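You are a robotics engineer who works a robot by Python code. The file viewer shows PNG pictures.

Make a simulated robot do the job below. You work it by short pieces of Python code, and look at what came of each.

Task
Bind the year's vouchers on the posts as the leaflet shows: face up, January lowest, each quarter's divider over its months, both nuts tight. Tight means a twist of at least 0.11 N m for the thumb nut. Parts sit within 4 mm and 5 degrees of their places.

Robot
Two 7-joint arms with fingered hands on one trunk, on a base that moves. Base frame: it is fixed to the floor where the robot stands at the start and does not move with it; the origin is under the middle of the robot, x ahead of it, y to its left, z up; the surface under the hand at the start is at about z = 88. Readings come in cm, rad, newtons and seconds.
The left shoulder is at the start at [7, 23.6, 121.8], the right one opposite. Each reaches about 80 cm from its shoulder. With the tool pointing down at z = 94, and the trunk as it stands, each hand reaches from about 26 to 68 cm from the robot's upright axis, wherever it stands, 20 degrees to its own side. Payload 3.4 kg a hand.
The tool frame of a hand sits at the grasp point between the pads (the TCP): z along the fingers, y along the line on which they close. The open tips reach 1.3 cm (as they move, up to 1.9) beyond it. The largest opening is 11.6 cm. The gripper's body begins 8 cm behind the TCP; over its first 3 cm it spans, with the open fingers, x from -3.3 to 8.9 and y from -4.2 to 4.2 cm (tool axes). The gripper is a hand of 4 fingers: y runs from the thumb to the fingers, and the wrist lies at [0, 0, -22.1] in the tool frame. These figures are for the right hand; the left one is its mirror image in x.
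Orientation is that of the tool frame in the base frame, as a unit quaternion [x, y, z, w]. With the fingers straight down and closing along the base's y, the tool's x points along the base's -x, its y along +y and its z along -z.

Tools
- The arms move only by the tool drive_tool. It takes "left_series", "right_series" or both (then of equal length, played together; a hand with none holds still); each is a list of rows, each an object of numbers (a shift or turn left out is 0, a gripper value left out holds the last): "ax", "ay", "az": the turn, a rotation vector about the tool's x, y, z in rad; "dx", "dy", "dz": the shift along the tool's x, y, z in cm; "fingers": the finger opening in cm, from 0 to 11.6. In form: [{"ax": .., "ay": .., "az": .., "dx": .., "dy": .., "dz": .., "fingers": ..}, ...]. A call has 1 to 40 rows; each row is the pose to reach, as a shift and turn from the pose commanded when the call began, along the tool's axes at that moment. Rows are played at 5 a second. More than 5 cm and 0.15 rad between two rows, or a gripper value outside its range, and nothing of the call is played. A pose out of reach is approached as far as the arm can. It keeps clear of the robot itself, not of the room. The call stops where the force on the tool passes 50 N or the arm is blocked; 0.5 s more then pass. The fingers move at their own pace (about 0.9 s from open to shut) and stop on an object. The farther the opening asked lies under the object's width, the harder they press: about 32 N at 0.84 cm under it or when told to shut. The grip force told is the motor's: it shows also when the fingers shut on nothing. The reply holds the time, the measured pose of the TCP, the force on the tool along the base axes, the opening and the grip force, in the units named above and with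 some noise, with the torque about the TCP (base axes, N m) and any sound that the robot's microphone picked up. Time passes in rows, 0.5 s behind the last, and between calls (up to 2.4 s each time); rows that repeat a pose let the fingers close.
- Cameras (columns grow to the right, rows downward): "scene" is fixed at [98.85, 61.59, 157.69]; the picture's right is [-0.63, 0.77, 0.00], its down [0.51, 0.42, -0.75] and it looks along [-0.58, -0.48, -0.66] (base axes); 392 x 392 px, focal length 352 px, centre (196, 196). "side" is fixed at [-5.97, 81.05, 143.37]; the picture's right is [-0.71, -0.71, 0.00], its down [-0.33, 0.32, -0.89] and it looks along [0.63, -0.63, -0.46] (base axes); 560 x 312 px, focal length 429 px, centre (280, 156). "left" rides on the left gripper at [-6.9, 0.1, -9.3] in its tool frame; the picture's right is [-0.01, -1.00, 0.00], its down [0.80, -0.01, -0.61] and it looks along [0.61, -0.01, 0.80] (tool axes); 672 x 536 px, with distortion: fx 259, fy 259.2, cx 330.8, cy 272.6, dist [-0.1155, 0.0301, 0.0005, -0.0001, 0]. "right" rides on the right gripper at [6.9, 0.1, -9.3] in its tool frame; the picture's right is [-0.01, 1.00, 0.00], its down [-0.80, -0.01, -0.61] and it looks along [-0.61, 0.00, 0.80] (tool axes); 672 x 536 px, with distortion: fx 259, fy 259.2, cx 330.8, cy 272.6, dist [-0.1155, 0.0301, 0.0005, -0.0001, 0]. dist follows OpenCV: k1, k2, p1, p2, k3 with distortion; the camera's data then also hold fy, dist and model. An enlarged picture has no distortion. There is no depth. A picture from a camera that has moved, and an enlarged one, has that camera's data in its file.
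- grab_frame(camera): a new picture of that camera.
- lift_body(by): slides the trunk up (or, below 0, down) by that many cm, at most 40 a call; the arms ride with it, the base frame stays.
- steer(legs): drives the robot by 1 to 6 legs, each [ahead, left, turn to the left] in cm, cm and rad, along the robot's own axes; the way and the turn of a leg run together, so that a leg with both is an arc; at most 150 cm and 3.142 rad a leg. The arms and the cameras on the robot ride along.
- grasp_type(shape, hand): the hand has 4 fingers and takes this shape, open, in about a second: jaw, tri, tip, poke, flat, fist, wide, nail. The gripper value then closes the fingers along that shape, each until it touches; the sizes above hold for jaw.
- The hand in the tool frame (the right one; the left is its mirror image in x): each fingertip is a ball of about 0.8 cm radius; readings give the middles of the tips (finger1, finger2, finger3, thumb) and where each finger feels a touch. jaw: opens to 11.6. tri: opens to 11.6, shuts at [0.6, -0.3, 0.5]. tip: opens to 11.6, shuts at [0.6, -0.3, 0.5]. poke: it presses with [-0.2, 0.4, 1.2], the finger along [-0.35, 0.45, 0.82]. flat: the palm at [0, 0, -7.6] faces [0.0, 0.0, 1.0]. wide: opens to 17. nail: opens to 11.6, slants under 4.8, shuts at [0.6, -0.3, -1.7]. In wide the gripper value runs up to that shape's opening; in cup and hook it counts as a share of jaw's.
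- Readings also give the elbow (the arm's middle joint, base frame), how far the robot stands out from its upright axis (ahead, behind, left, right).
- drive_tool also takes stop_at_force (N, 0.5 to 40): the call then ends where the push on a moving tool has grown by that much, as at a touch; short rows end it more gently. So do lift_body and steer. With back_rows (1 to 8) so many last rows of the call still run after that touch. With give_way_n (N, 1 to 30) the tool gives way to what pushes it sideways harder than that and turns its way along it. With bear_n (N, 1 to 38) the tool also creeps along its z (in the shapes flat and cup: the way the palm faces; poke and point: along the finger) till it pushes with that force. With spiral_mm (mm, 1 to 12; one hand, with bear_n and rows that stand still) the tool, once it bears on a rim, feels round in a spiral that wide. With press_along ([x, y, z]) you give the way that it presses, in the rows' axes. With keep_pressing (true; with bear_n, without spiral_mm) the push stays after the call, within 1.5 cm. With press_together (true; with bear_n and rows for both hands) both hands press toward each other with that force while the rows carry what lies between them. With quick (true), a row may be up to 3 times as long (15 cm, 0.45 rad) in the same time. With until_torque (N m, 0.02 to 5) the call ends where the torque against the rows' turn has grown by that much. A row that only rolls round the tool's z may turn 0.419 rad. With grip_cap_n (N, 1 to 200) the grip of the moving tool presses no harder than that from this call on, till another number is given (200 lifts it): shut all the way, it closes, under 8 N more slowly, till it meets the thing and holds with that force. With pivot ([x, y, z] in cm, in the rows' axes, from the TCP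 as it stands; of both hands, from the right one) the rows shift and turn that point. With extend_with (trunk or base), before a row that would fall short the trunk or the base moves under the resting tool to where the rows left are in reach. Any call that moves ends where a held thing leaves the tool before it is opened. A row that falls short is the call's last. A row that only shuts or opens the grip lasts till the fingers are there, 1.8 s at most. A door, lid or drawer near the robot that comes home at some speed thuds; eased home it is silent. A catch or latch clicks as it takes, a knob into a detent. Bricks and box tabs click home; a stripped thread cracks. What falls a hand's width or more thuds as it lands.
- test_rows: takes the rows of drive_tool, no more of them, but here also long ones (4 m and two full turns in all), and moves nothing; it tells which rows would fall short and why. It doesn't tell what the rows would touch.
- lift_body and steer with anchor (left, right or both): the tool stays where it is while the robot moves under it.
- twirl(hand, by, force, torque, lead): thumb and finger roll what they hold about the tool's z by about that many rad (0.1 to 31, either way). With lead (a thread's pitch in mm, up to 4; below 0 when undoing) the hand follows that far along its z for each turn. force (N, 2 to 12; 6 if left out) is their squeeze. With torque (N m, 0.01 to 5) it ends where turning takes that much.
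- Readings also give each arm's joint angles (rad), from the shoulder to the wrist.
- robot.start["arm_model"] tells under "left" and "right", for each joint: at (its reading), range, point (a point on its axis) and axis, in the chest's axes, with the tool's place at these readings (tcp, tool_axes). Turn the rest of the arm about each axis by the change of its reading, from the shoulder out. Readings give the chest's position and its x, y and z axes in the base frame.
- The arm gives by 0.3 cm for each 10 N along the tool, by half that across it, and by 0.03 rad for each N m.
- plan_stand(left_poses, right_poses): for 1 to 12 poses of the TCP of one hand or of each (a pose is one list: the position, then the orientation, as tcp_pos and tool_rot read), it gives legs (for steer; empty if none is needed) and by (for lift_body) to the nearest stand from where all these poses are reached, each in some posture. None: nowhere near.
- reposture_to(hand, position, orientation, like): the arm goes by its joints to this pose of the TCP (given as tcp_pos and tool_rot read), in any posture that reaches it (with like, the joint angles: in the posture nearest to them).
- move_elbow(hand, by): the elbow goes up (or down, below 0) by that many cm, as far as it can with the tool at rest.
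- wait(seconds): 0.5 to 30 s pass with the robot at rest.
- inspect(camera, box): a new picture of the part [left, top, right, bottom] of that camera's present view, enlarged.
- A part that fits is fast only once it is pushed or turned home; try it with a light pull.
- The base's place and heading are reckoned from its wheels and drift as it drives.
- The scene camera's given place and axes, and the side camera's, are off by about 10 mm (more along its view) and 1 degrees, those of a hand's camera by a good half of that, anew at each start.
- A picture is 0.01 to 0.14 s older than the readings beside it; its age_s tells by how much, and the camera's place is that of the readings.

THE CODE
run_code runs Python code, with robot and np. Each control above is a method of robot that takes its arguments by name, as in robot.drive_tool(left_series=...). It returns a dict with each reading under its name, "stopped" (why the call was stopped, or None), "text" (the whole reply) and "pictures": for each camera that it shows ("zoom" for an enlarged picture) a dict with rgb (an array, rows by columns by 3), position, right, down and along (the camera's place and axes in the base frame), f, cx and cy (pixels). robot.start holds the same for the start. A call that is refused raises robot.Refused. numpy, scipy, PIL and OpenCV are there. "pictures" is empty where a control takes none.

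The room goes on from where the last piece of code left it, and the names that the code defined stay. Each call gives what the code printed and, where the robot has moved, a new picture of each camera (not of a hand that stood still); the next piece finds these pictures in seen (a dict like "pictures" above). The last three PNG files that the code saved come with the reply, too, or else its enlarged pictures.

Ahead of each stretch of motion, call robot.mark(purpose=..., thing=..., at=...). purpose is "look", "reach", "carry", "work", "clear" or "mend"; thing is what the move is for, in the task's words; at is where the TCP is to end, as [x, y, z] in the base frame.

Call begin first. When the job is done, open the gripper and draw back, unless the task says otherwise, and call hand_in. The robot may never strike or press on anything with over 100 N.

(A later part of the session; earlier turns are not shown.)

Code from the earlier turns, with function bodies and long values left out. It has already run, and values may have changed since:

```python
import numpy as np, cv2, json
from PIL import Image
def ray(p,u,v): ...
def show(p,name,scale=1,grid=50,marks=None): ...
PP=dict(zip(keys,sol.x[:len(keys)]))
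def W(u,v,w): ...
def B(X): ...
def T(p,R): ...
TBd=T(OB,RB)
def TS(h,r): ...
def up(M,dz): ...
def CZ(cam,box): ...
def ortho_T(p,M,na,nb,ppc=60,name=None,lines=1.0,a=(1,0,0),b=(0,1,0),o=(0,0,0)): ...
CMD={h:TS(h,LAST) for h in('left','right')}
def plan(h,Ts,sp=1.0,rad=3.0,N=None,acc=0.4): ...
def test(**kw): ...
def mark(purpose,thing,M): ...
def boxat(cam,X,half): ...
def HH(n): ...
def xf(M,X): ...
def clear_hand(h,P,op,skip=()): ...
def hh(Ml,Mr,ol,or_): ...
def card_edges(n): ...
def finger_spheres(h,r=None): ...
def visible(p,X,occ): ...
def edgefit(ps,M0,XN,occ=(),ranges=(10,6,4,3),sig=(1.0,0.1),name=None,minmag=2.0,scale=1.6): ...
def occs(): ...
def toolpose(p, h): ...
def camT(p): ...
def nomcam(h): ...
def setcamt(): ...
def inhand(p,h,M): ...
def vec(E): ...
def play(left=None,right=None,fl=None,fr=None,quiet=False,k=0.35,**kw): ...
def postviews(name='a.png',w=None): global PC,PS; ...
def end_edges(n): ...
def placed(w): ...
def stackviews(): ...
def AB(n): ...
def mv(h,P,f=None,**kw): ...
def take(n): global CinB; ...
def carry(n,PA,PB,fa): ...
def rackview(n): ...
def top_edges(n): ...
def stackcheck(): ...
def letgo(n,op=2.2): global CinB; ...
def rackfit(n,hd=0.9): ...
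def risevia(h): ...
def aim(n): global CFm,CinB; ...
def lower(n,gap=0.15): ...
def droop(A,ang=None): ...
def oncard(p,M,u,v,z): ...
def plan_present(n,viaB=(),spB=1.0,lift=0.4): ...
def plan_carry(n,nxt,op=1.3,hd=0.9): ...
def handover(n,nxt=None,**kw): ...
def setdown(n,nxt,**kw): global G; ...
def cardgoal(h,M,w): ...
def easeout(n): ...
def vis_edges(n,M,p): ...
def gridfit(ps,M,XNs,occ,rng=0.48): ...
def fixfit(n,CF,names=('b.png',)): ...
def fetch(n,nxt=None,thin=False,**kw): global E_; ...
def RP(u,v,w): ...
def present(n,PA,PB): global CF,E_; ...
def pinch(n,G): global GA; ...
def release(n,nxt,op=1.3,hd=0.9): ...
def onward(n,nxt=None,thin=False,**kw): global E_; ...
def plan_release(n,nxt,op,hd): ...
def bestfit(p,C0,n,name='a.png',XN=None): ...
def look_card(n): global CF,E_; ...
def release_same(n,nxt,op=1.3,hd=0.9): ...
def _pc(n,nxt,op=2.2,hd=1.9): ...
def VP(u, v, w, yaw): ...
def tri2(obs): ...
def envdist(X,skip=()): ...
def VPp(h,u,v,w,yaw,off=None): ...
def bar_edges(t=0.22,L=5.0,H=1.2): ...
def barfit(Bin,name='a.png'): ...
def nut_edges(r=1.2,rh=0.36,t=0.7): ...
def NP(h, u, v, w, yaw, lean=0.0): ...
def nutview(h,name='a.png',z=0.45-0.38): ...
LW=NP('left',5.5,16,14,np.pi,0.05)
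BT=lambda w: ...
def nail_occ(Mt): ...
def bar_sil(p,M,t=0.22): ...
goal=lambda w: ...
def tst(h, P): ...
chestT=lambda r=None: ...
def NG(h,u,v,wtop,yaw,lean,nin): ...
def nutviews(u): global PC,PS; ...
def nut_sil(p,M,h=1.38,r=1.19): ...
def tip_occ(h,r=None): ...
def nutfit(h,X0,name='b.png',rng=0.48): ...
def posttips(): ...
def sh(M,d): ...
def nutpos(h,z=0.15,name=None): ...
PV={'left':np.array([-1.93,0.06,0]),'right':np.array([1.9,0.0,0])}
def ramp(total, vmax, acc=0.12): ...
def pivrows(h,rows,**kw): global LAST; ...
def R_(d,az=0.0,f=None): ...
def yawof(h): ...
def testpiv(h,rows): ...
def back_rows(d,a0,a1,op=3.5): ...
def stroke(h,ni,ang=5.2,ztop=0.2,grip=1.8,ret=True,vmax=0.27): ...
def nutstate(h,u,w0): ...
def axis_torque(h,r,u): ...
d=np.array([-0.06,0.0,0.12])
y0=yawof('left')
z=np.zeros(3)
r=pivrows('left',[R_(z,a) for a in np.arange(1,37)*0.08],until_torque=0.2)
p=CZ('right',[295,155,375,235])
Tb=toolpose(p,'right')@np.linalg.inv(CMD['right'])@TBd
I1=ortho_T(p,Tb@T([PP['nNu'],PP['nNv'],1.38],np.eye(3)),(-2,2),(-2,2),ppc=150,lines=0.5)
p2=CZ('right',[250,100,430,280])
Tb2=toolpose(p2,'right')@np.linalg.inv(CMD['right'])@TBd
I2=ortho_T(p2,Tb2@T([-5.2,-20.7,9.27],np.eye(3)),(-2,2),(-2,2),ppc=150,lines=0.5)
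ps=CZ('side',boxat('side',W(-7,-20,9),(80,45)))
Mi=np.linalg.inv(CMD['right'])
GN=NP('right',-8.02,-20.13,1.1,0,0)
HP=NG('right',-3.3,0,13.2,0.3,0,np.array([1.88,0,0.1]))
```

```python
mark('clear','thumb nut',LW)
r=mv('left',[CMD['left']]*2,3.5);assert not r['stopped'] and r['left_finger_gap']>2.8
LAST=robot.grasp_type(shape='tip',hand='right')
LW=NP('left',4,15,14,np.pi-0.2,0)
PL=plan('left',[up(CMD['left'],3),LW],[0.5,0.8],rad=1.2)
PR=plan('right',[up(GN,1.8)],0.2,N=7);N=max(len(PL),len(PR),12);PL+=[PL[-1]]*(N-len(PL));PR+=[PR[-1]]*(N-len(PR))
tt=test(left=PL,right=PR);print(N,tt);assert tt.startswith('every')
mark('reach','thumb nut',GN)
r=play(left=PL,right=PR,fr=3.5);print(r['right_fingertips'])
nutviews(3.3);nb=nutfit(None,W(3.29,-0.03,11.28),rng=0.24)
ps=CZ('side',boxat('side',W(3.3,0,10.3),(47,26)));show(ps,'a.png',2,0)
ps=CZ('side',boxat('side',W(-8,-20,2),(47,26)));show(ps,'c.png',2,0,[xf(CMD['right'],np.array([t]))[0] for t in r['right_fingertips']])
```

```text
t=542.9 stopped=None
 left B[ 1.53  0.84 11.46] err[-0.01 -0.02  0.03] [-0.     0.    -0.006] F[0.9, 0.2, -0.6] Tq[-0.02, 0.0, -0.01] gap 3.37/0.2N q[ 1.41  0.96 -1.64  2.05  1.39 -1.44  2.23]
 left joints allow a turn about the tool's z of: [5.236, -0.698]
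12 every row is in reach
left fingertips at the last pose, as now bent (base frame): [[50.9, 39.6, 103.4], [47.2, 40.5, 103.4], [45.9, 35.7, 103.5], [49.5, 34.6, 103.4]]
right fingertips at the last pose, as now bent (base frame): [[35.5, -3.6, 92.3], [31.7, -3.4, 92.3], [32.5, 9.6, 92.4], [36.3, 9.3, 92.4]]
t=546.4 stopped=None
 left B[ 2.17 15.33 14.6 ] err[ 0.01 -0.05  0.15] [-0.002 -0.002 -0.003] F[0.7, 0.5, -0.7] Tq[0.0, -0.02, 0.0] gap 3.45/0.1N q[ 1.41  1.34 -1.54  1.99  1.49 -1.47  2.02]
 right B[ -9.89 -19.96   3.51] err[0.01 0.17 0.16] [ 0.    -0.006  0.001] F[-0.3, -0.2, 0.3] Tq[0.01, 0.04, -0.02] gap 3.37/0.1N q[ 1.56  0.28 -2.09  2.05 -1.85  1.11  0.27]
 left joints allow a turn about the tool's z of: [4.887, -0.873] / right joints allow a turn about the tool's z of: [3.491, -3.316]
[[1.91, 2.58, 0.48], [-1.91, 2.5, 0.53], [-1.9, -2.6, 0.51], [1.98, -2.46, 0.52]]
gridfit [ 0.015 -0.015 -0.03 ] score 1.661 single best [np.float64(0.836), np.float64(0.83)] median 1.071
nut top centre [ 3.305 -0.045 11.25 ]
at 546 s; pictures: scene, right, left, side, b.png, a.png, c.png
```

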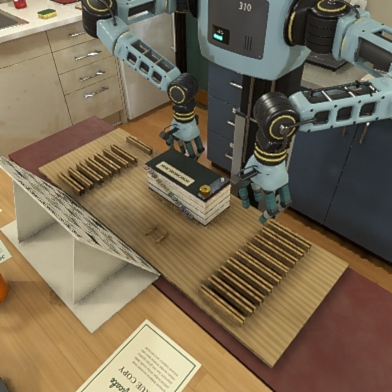

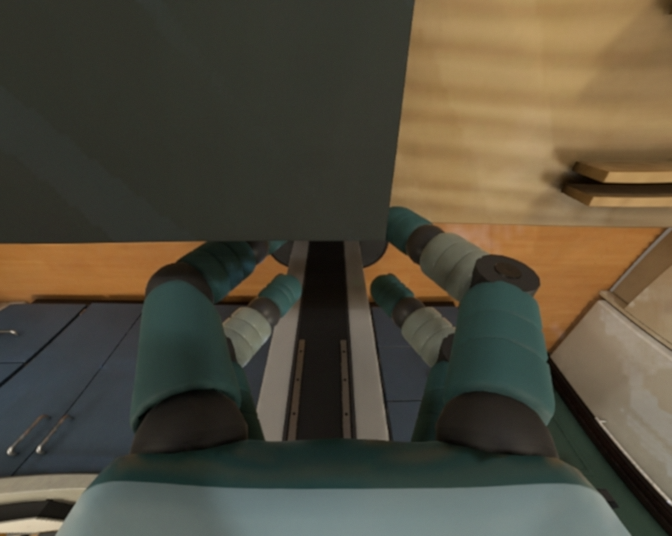

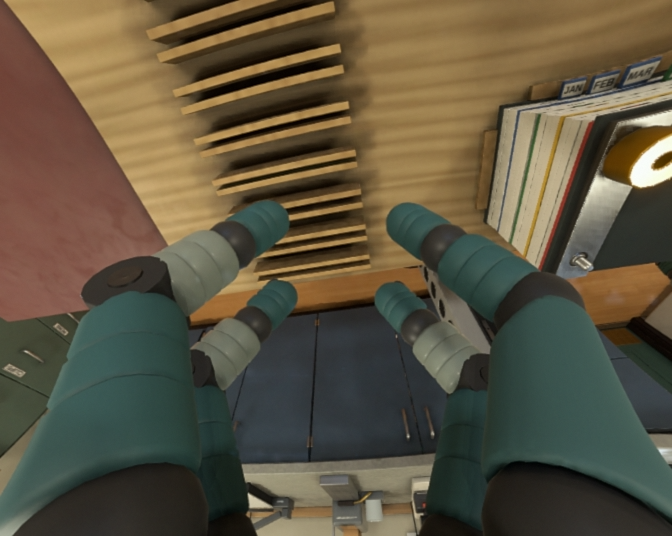

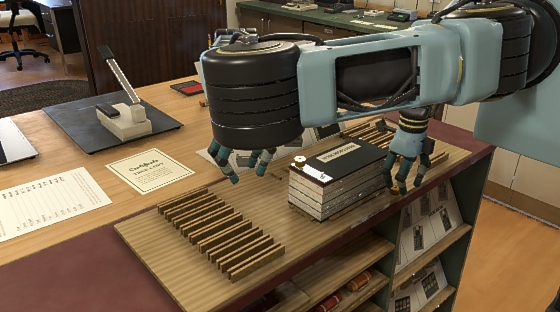

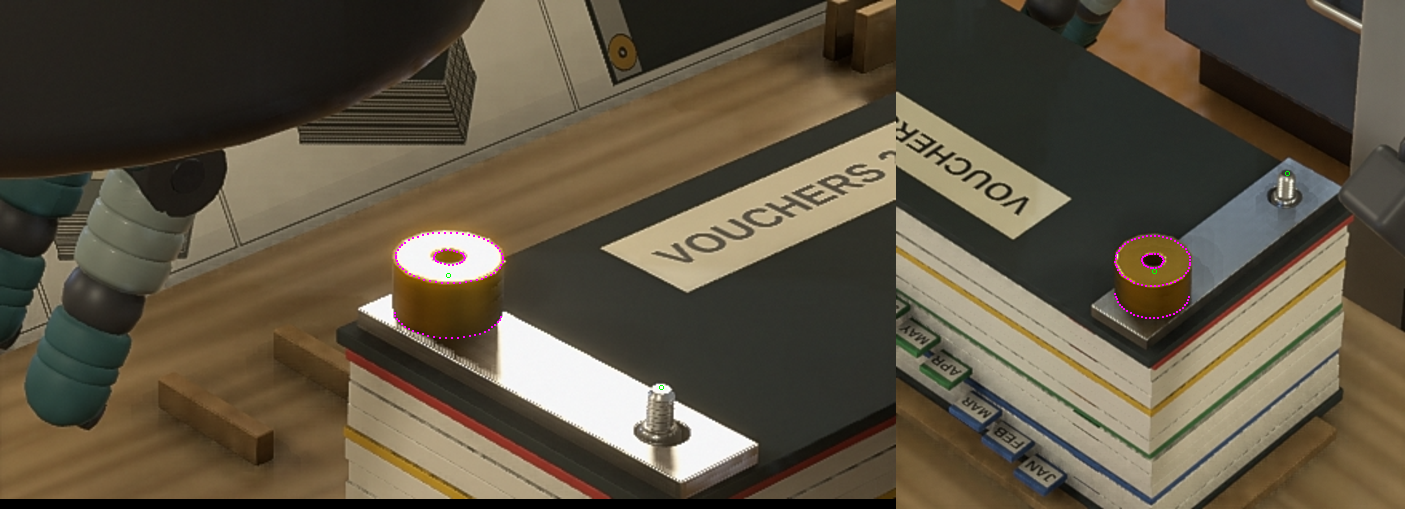

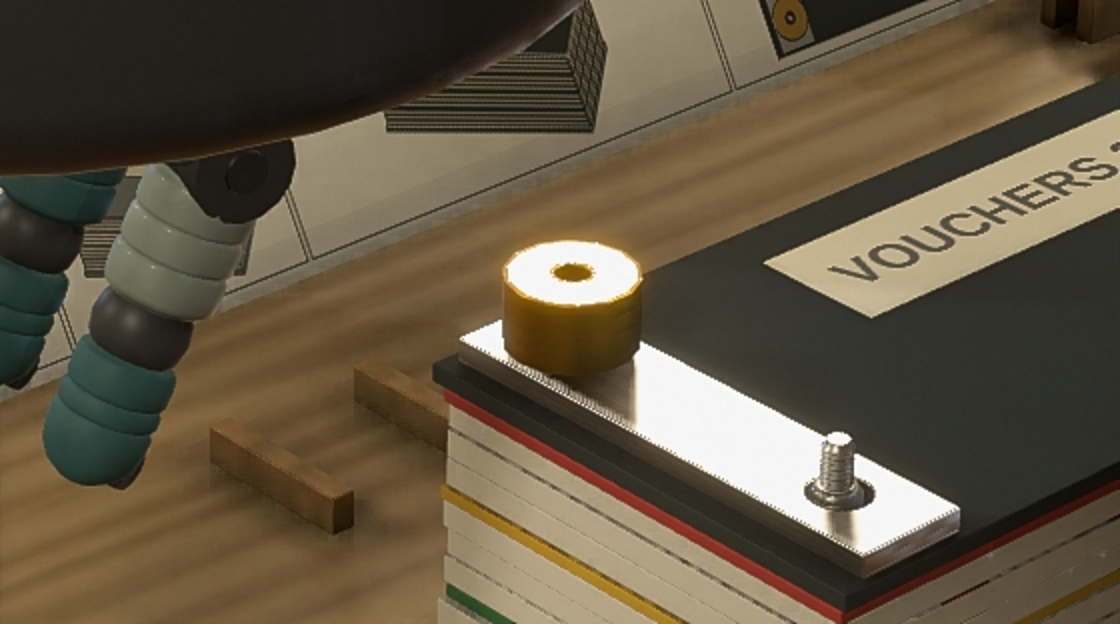

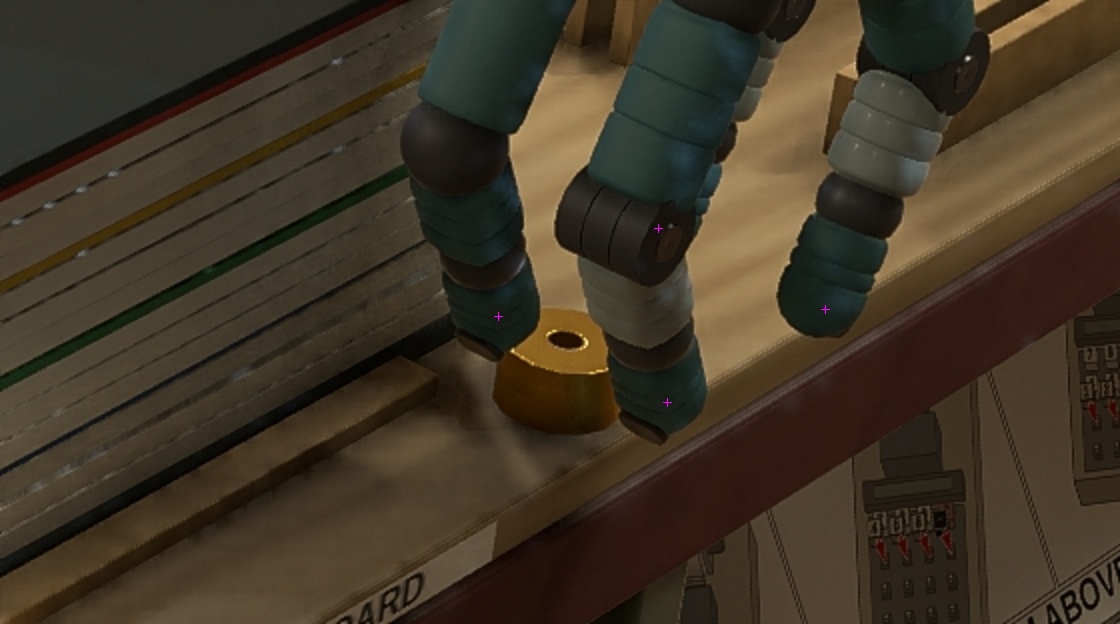

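```python
G=sh(CMD['right'],[0.0,-0.08,-1.95])
r=mv('right',plan('right',[G],0.12),stop_at_force=3,grip_cap_n=9);assert not r['stopped']
ps=CZ('side',boxat('side',W(-8,-20,1.5),(47,26)))
show(ps,'c.png',2,0,[xf(CMD['right'],np.array([t]))[0] for t in r['right_fingertips']]+[W(-7.875,-20.13,1.38)])
```

```text
t=547.7 stopped=None
 right B[ -9.86 -20.16   1.45] err[ 0.04 -0.01 -0.01] [ 0.    -0.004  0.001] F[0.1, -0.9, -0.4] Tq[-0.01, 0.02, -0.01] gap 3.37/0.0N q[ 1.52  0.26 -2.13  2.01 -1.89  1.09  0.27]
 right joints allow a turn about the tool's z of: [3.491, -3.316]
at 548 s; pictures: scene, right, side, c.png
```

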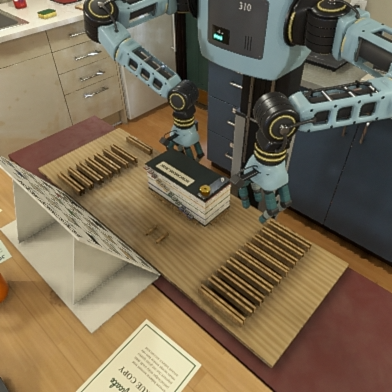

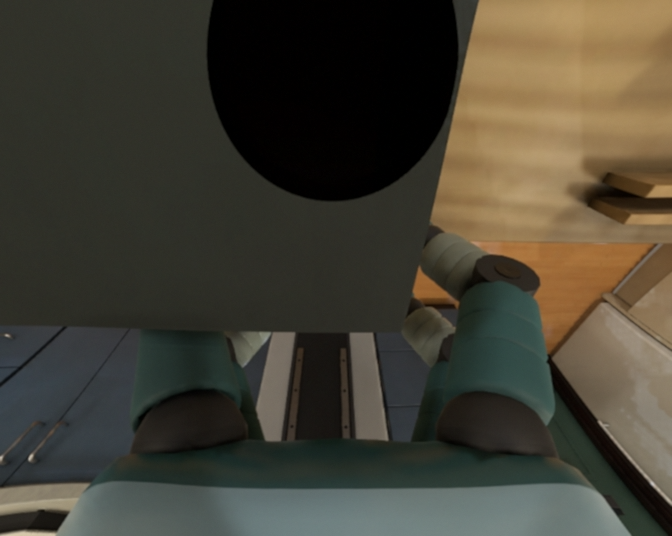

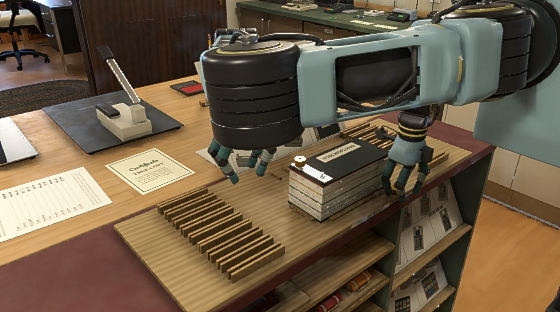

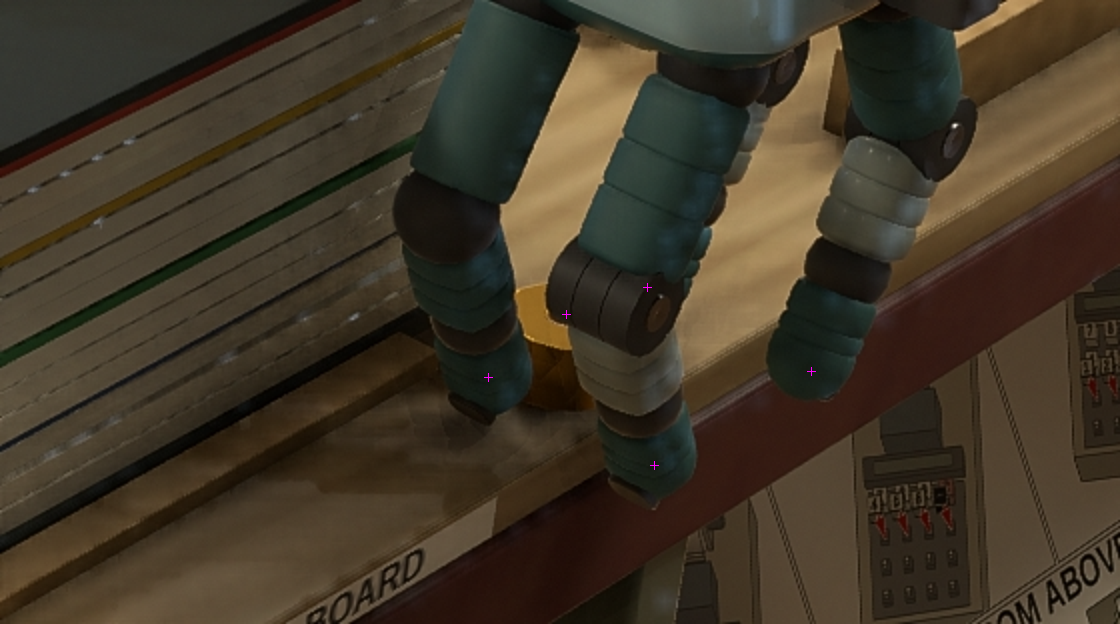

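```python
G=sh(CMD['right'],[0,0,-0.22])
r=mv('right',[G]*5,[None,0.8,0.8,0.8,0.8],grip_cap_n=9);print(r.get('right_touch'),r['right_fingertips'],r['right_finger_force'])
tc=r['right_touch'];assert not r['stopped'] and tc[0] is not None and tc[3] is not None and abs(tc[0][0]-1.9)<0.35 and abs(tc[3][0]-1.9)<0.35
mark('carry','thumb nut',up(HP,-1.5))
r=mv('right',plan('right',[sh(CMD['right'],[-0.6,0,6.0])],0.4,acc=0.2));print(r.get('right_touch'),r['right_finger_force'])
nutview('right','a.png',0.1)
```

```text
t=549.2 stopped=None
 right B[ -9.96 -20.06   1.21] err[-0.07  0.09 -0.02] [ 0.    -0.003  0.001] F[-0.3, -1.0, 0.0] Tq[0.02, 0.0, 0.01] gap 1.81/9.2N q[ 1.52  0.26 -2.13  2.01 -1.9   1.09  0.27]
 right_touch: [[1.82, 1.26, 0.44], -, -, [1.95, -1.07, 0.41]] / right joints allow a turn about the tool's z of: [3.491, -3.316]
[[1.82, 1.26, 0.44], None, None, [1.95, -1.07, 0.41]] [[1.91, 1.8, 0.44], [-1.95, 0.72, 0.0], [-1.88, -0.67, 0.12], [1.86, -1.73, 0.41]] 9.2
t=550.9 stopped=None
 right B[-10.45 -20.16   7.16] err[ 0.06 -0.04 -0.07] [ 0.    -0.002  0.   ] F[1.1, -0.5, -0.2] Tq[-0.02, -0.02, -0.01] gap 1.77/9.2N q[ 1.63  0.31 -2.03  2.14 -1.78  1.18  0.28]
 right_touch: [[1.71, 1.32, 0.43], -, -, [1.87, -1.09, 0.41]] / right joints allow a turn about the tool's z of: [2.793, -3.316]
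[[1.71, 1.32, 0.43], None, None, [1.87, -1.09, 0.41]] 9.2
at 551 s; pictures: scene, right, side, a.png
```

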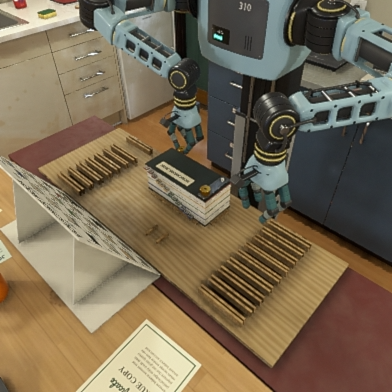

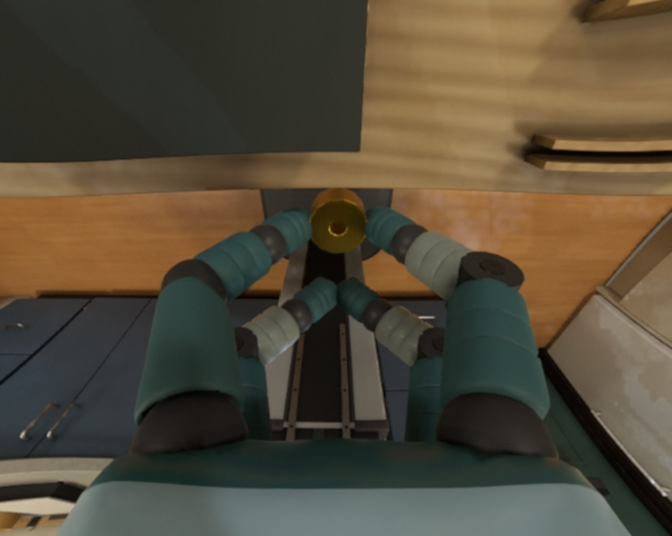

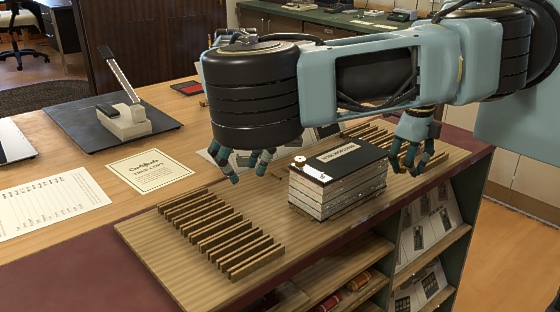

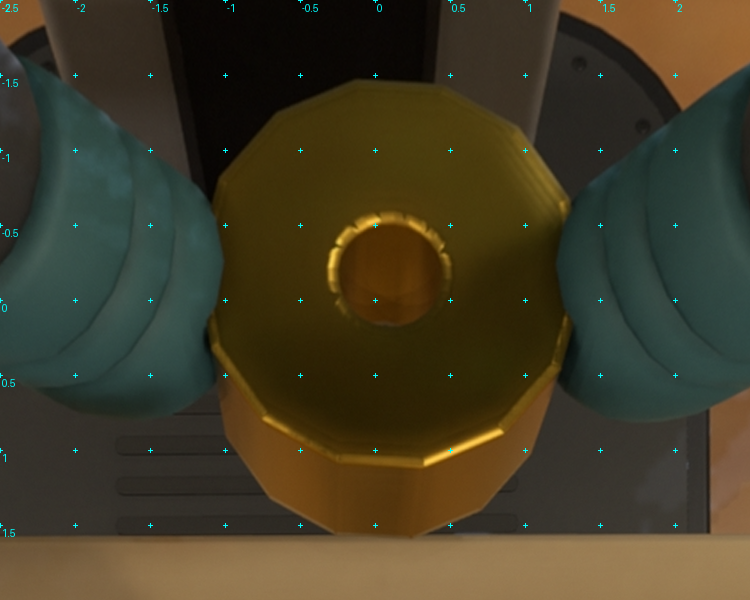

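```python
NIN=np.array([1.88,0.1,-0.25])
HP=NG('right',-3.45,0.05,13.15,0.3,0,NIN)
a=CMD['right'].copy();a[2,3]=HP[2,3]+1.2
P=plan('right',[a,up(HP,1.0),HP],[0.7,0.7,0.4],rad=[0,2.5,1,0],acc=0.3)
print(len(P),clear_hand('right',P,1).round(1),np.array([envdist(xf(M,np.array([[1.88,0,1.15]])))[0]-1.25 for M in P]).round(1),min(hh(CMD['left'],M,3.5,2) for M in P))
tt=test(right=P+[up(HP,-1.7)]);print(tt);assert tt.startswith('every')
r=mv('right',P);assert not r['stopped']
nutviews(-3.3);X0=xf(CMD['right'],NIN[None])[0];print(B(X0));nb=nutfit('right',X0);nutview('right','a.png',-0.25);posttips()
```

```text
11 [2.4 2.5 3.7 4.1 3.7 3.4 3.3 3.3 1.5 1.2 0.5] [ 2.1  2.1  2.9  3.2  2.8  2.5  2.3  2.3  1.1 -0.1 -0.9] 6.144452852207227
every row is in reach
right fingertips at the last pose, as now bent (base frame): [[42.2, 20.9, 100.2], [38.3, 21.1, 100.6], [38.0, 22.4, 100.6], [41.4, 24.3, 100.3]]
t=553.7 stopped=None
 right B[-5.26 -0.54 12.83] err[ 0.01 -0.13 -0.07] [-0.001  0.008 -0.002] F[-0.3, -0.2, -0.8] Tq[0.0, -0.01, -0.02] gap 1.77/8.8N q[ 1.59 -0.32 -1.79  1.28 -1.48  1.36 -0.28]
 right_touch: [[1.83, 1.29, 0.36], -, -, [1.89, -1.13, 0.39]] / right joints allow a turn about the tool's z of: [3.316, -2.618]
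[-3.445  0.002 13.12 ]
gridfit [ 0.075 -0.15  -0.12 ] score 1.62 single best [np.float64(0.852), np.float64(0.807)] median 0.738
nut top centre [-3.37  -0.148 13.   ]
at 554 s; pictures: scene, right, side, b.png, a.png, c.png
```

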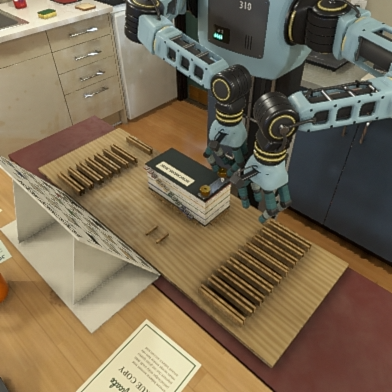

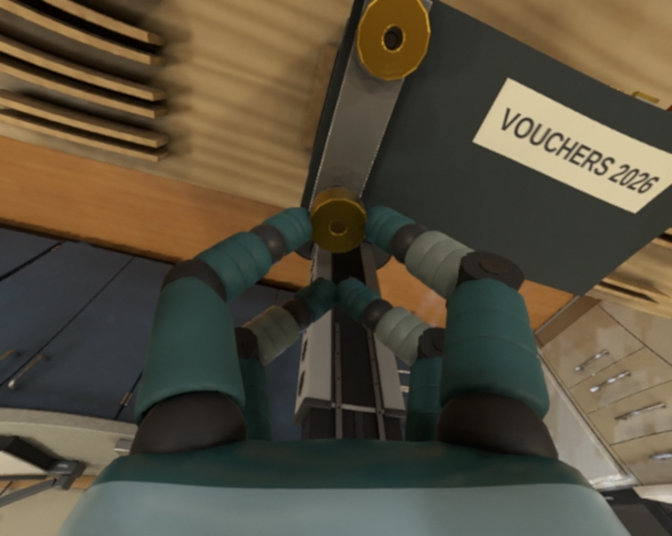

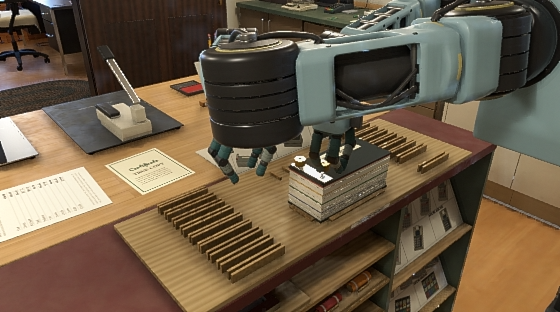

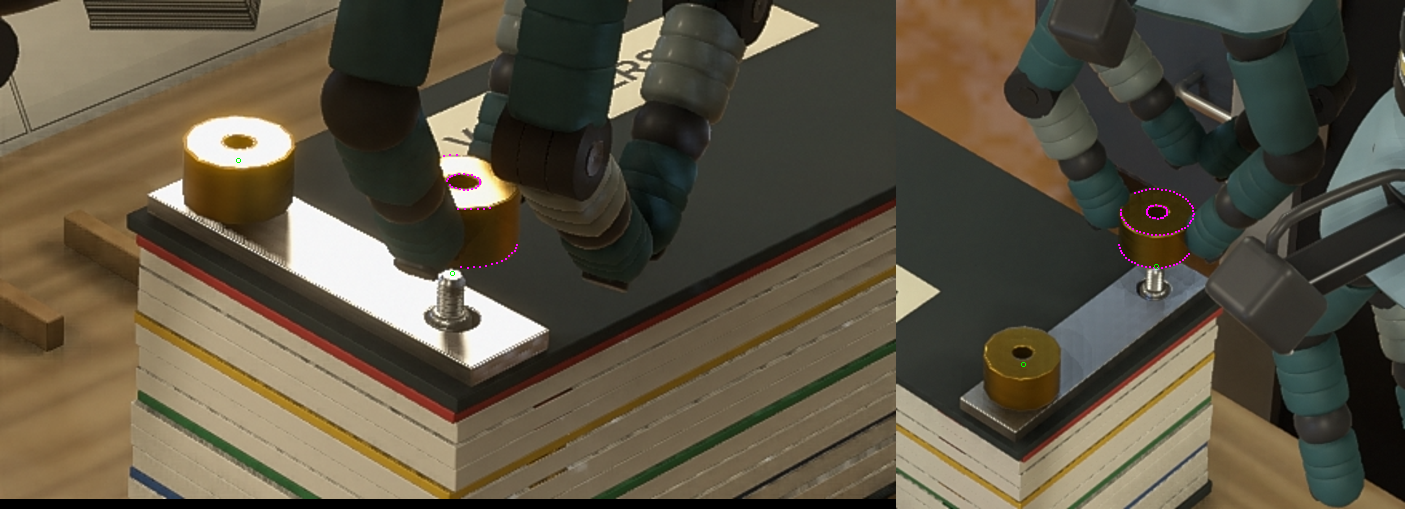

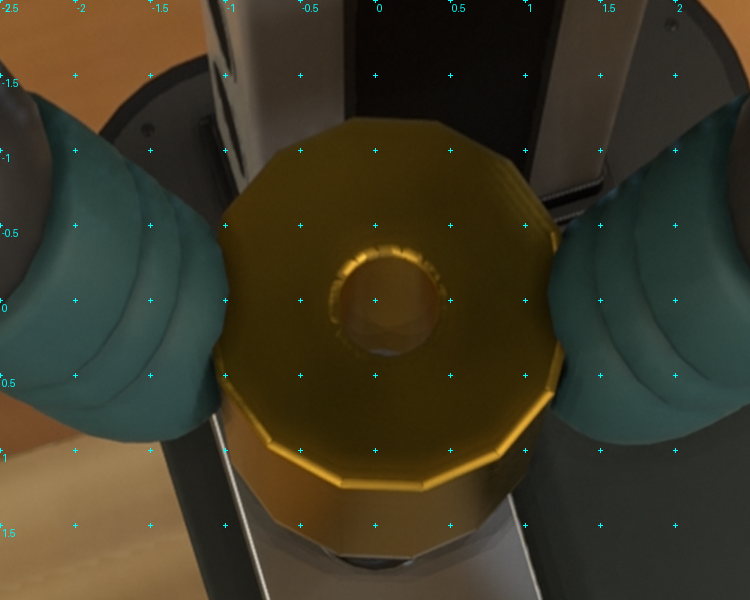

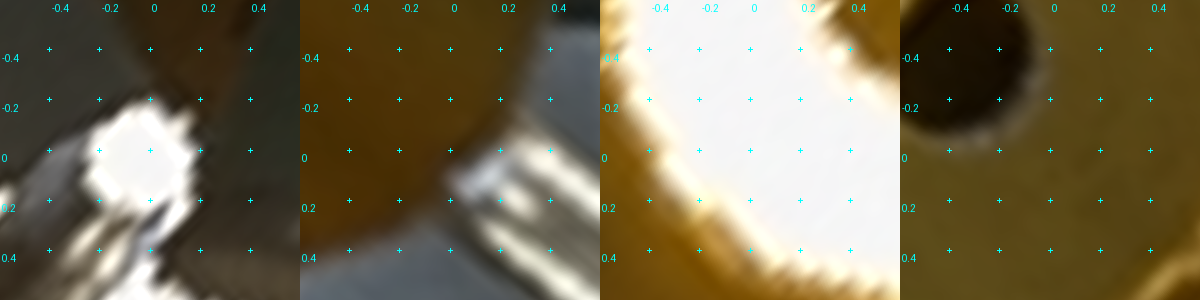

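```python
M0=CMD['right'].copy();d=np.array([-3.305-nb[0],-0.035-nb[1]])
P=plan('right',[sh(M0,[*d,-0.35]),sh(M0,[*d,-1.4])],0.05,rad=0.15);print(len(P))
r=mv('right',P,stop_at_force=2.5);print(r.get('right_touch'),r['right_finger_force'])
nutviews(-3.3);X0=xf(CMD['right'],NIN[None])[0];print(B(X0));nb=nutfit('right',X0);nutview('right','a.png',-0.25)
```

```text
7
t=555.6 stopped=stopped in row 7 (right hand): the force on the tool changed by as much as was asked; the commanded pose now lies on the row's line, as far along as the tool got
 right B[-5.18 -0.32 11.95] err[0. 0. 0.] [0. 0. 0.] F[-0.3, 0.1, 0.4] Tq[0.0, 0.0, -0.02] gap 1.79/9.6N q[ 1.57 -0.33 -1.81  1.26 -1.49  1.34 -0.28]
 right_touch: [[1.8, 1.33, 0.44], -, -, [1.89, -1.25, 0.39]] / right joints allow a turn about the tool's z of: [3.316, -2.618] / stopped in row 7 (right hand): the force on the tool changed by as much as was asked; the commanded pose now lies on the row's line, as far along as the tool got
[[1.8, 1.33, 0.44], None, None, [1.89, -1.25, 0.39]] 9.6
[-3.352  0.139 12.191]
gridfit [ 0.165 -0.03   0.03 ] score 1.6 single best [np.float64(0.832), np.float64(0.784)] median 0.787
nut top centre [-3.187  0.109 12.221]
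at 556 s; pictures: scene, right, side, b.png, a.png
```

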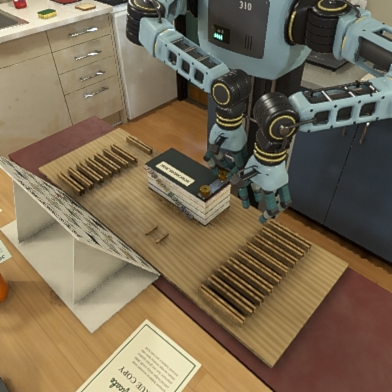

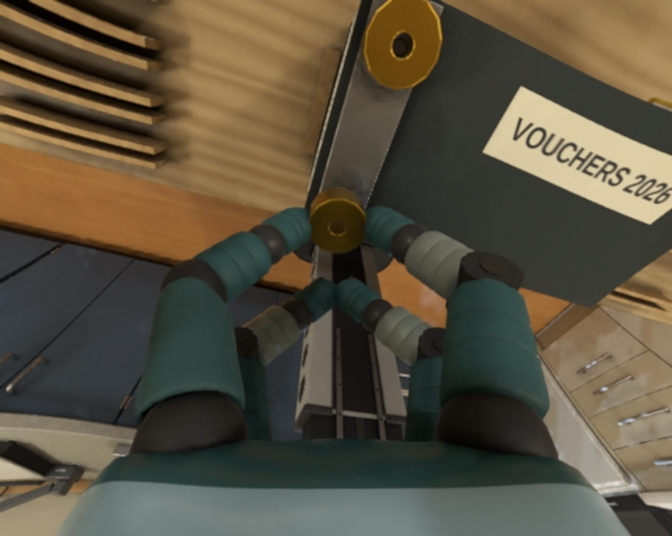

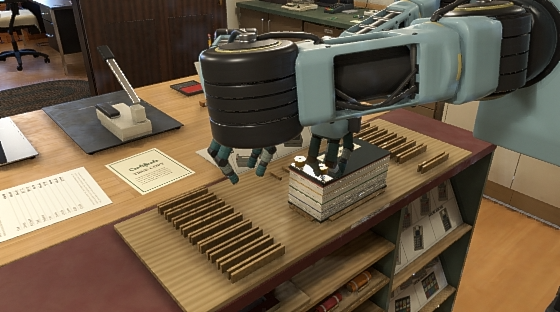

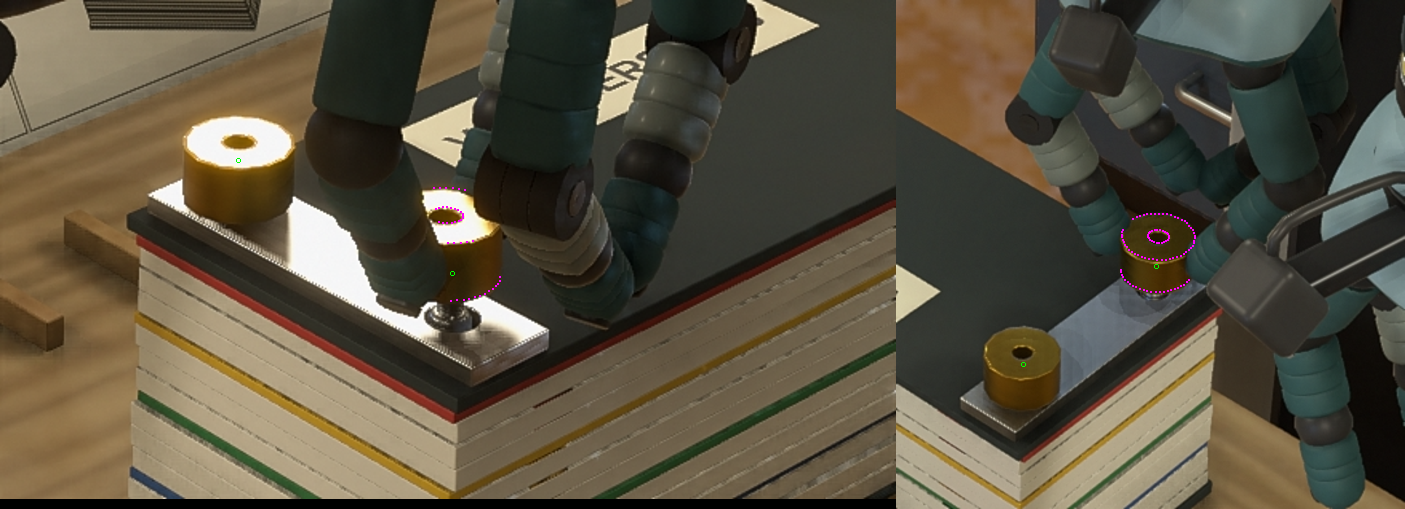

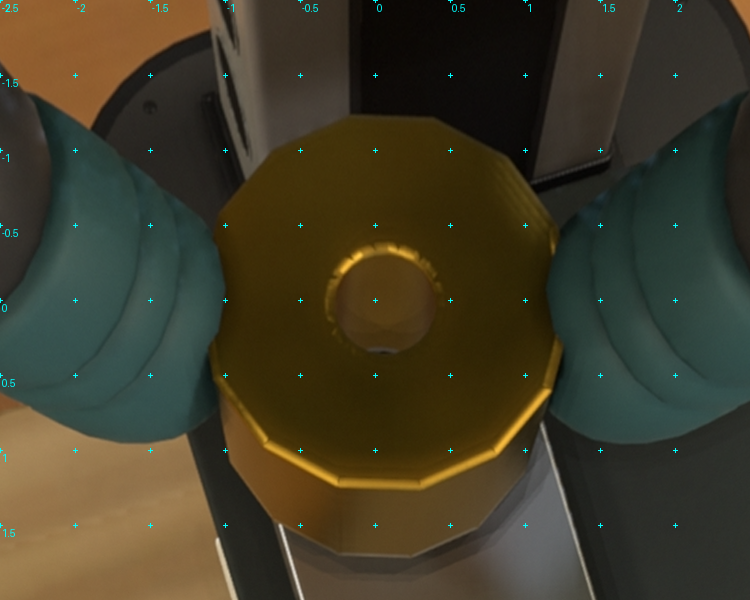

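```python
mark('mend','thumb nut',up(CMD['right'],-0.55))
M0=CMD['right'].copy();d=np.array([-3.305-nb[0],-0.035-nb[1]])*0.9
P=[sh(M0,[*(d*0.5),0.02]),sh(M0,[*d,0.02]),sh(M0,[*d,0.0])]+[sh(M0,[*d,-z]) for z in(0.1,0.22,0.34,0.46,0.58)]
r=mv('right',P,stop_at_force=3);print(r.get('right_touch'),r['right_finger_force'])
nutviews(-3.3);X0=xf(CMD['right'],NIN[None])[0];print(B(X0));nb=nutfit('right',X0);nutview('right','a.png',-0.25)
```

```text
t=557.6 stopped=None
 right B[-5.32 -0.44 11.53] err[-0.04  0.01  0.16] [0. 0. 0.] F[0.1, -0.3, 3.1] Tq[-0.01, -0.07, 0.02] gap 1.79/9.4N q[ 1.56 -0.33 -1.82  1.27 -1.5   1.33 -0.28]
 right_touch: [[1.79, 1.35, 0.37], -, -, [1.9, -1.24, 0.37]] / right joints allow a turn about the tool's z of: [3.316, -2.618]
[[1.79, 1.35, 0.37], None, None, [1.9, -1.24, 0.37]] 9.4
[-3.471  0.013 11.667]
gridfit [ 0.12  -0.045  0.06 ] score 1.616 single best [np.float64(0.838), np.float64(0.794)] median 0.745
nut top centre [-3.351 -0.032 11.727]
at 558 s; pictures: scene, right, side, b.png, a.png
```

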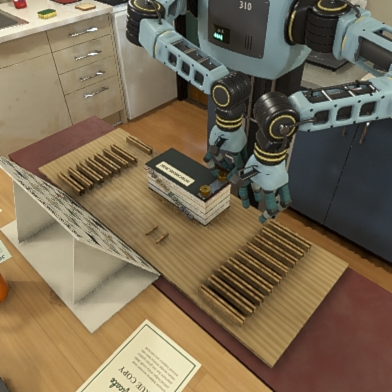

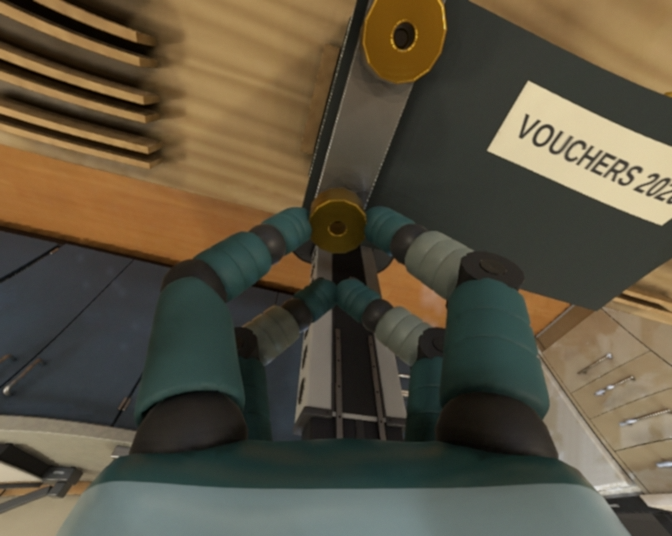

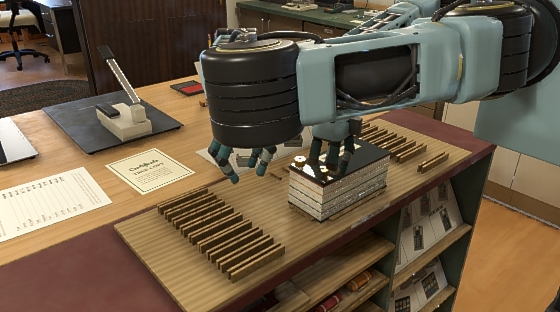

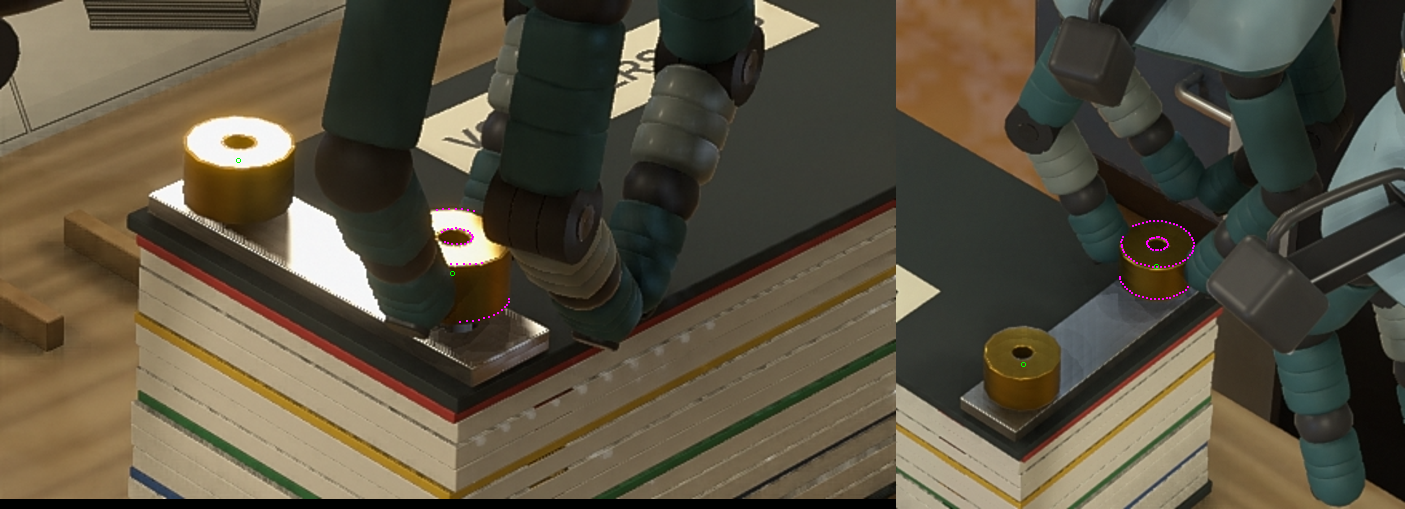

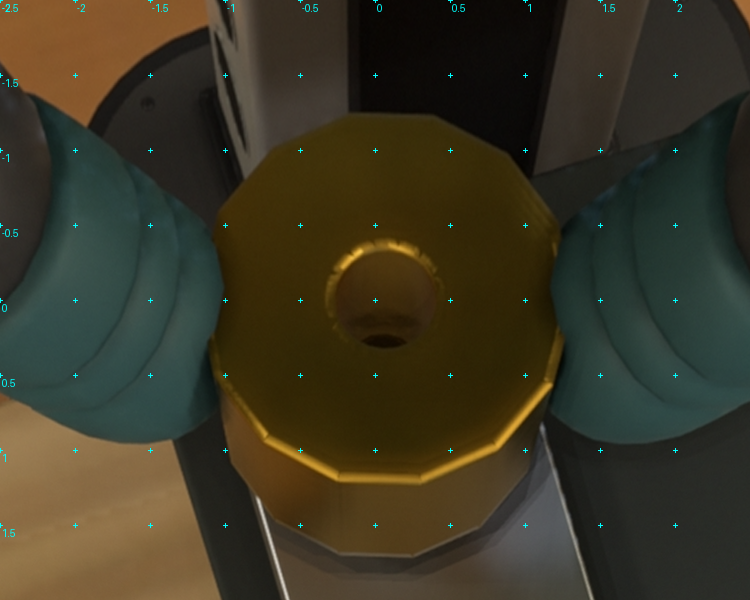

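```python
RPK=VP(2,-32,20,0.1)
PR=plan('right',[up(CMD['right'],3.2),RPK],[0.5,1],rad=1.2)
G=NG('left',-3.305+0.06,-0.035+0.15,11.72,np.pi-0.15,0,np.array([-1.93,0.06,0.2]))
PL=[CMD['left']]*6+plan('left',[up(G,2.6),up(G,1.6)],[0.8,0.3],rad=0.6)
N=max(len(PL),len(PR));PL+=[PL[-1]]*(N-len(PL));PR+=[PR[-1]]*(N-len(PR))
print(N,np.array([hh(l,r_,3.5,3.5) for l,r_ in zip(PL,PR)]).round(1),clear_hand('left',PL,3.5).round(1))
tt=test(left=PL,right=PR);print(tt);assert tt.startswith('every')
mark('clear','thumb nut',RPK)
r=mv('right',[CMD['right']]*2,3.5);assert not r['stopped'] and r['right_finger_gap']>2.8
mark('reach','thumb nut',G)
r=play(left=PL,right=PR);assert not r['stopped']
nb,ni=nutstate('left',-3.3,11.7)
```

```text
13 [ 6.1  6.2  8.6 12.4 16.3 20.2 23.3 24.9 26.  25.9 24.  22.2 22.2] [10.8 10.8 10.8 10.8 10.8 10.8 10.   7.8  5.4  3.4  1.9  2.5  1.9]
every row is in reach
left fingertips at the last pose, as now bent (base frame): [[42.6, 25.2, 102.6], [38.9, 25.9, 102.6], [37.8, 21.0, 102.7], [41.5, 20.1, 102.6]]
right fingertips at the last pose, as now bent (base frame): [[47.1, -11.4, 109.0], [43.3, -10.5, 109.3], [43.3, -9.2, 109.3], [47.0, -8.0, 109.0]]
t=558.7 stopped=None
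 right B[-5.37 -0.45 11.3 ] err[-0.07 -0.01 -0.13] [0. 0. 0.] F[0.3, 0.8, 0.3] Tq[-0.03, 0.04, 0.04] gap 3.55/0.1N q[ 1.56 -0.33 -1.82  1.26 -1.5   1.33 -0.28]
 right joints allow a turn about the tool's z of: [3.316, -2.618]
t=562.8 stopped=None
 left B[-5.08  0.47 13.56] err[0.08 0.13 0.04] [-0.002  0.    -0.003] F[0.8, 0.4, -0.9] Tq[0.01, 0.01, 0.0] gap 3.43/0.0N q[ 1.39  1.08 -1.58  2.33  1.39 -1.5   2.67]
 right B[  2.22 -31.95  19.89] err[ 0.22  0.05 -0.11] [0.004 0.002 0.002] F[-0.1, 0.2, 0.9] Tq[-0.02, -0.02, 0.03] gap 3.67/0.0N q[ 1.8   0.78 -1.8   2.   -1.45  1.44 -0.48]
 left joints allow a turn about the tool's z of: [5.585, -0.349] / right joints allow a turn about the tool's z of: [3.491, -2.443]
gridfit [-0.015 -0.015 -0.015] score 1.638 single best [np.float64(0.855), np.float64(0.824)] median 1.107
nut top centre [-3.33  -0.045 11.685]
nut in tool [-1.76 -0.02  1.85] r 1.22 score 0.85
at 563 s; pictures: scene, right, left, side, b.png, a.png
```

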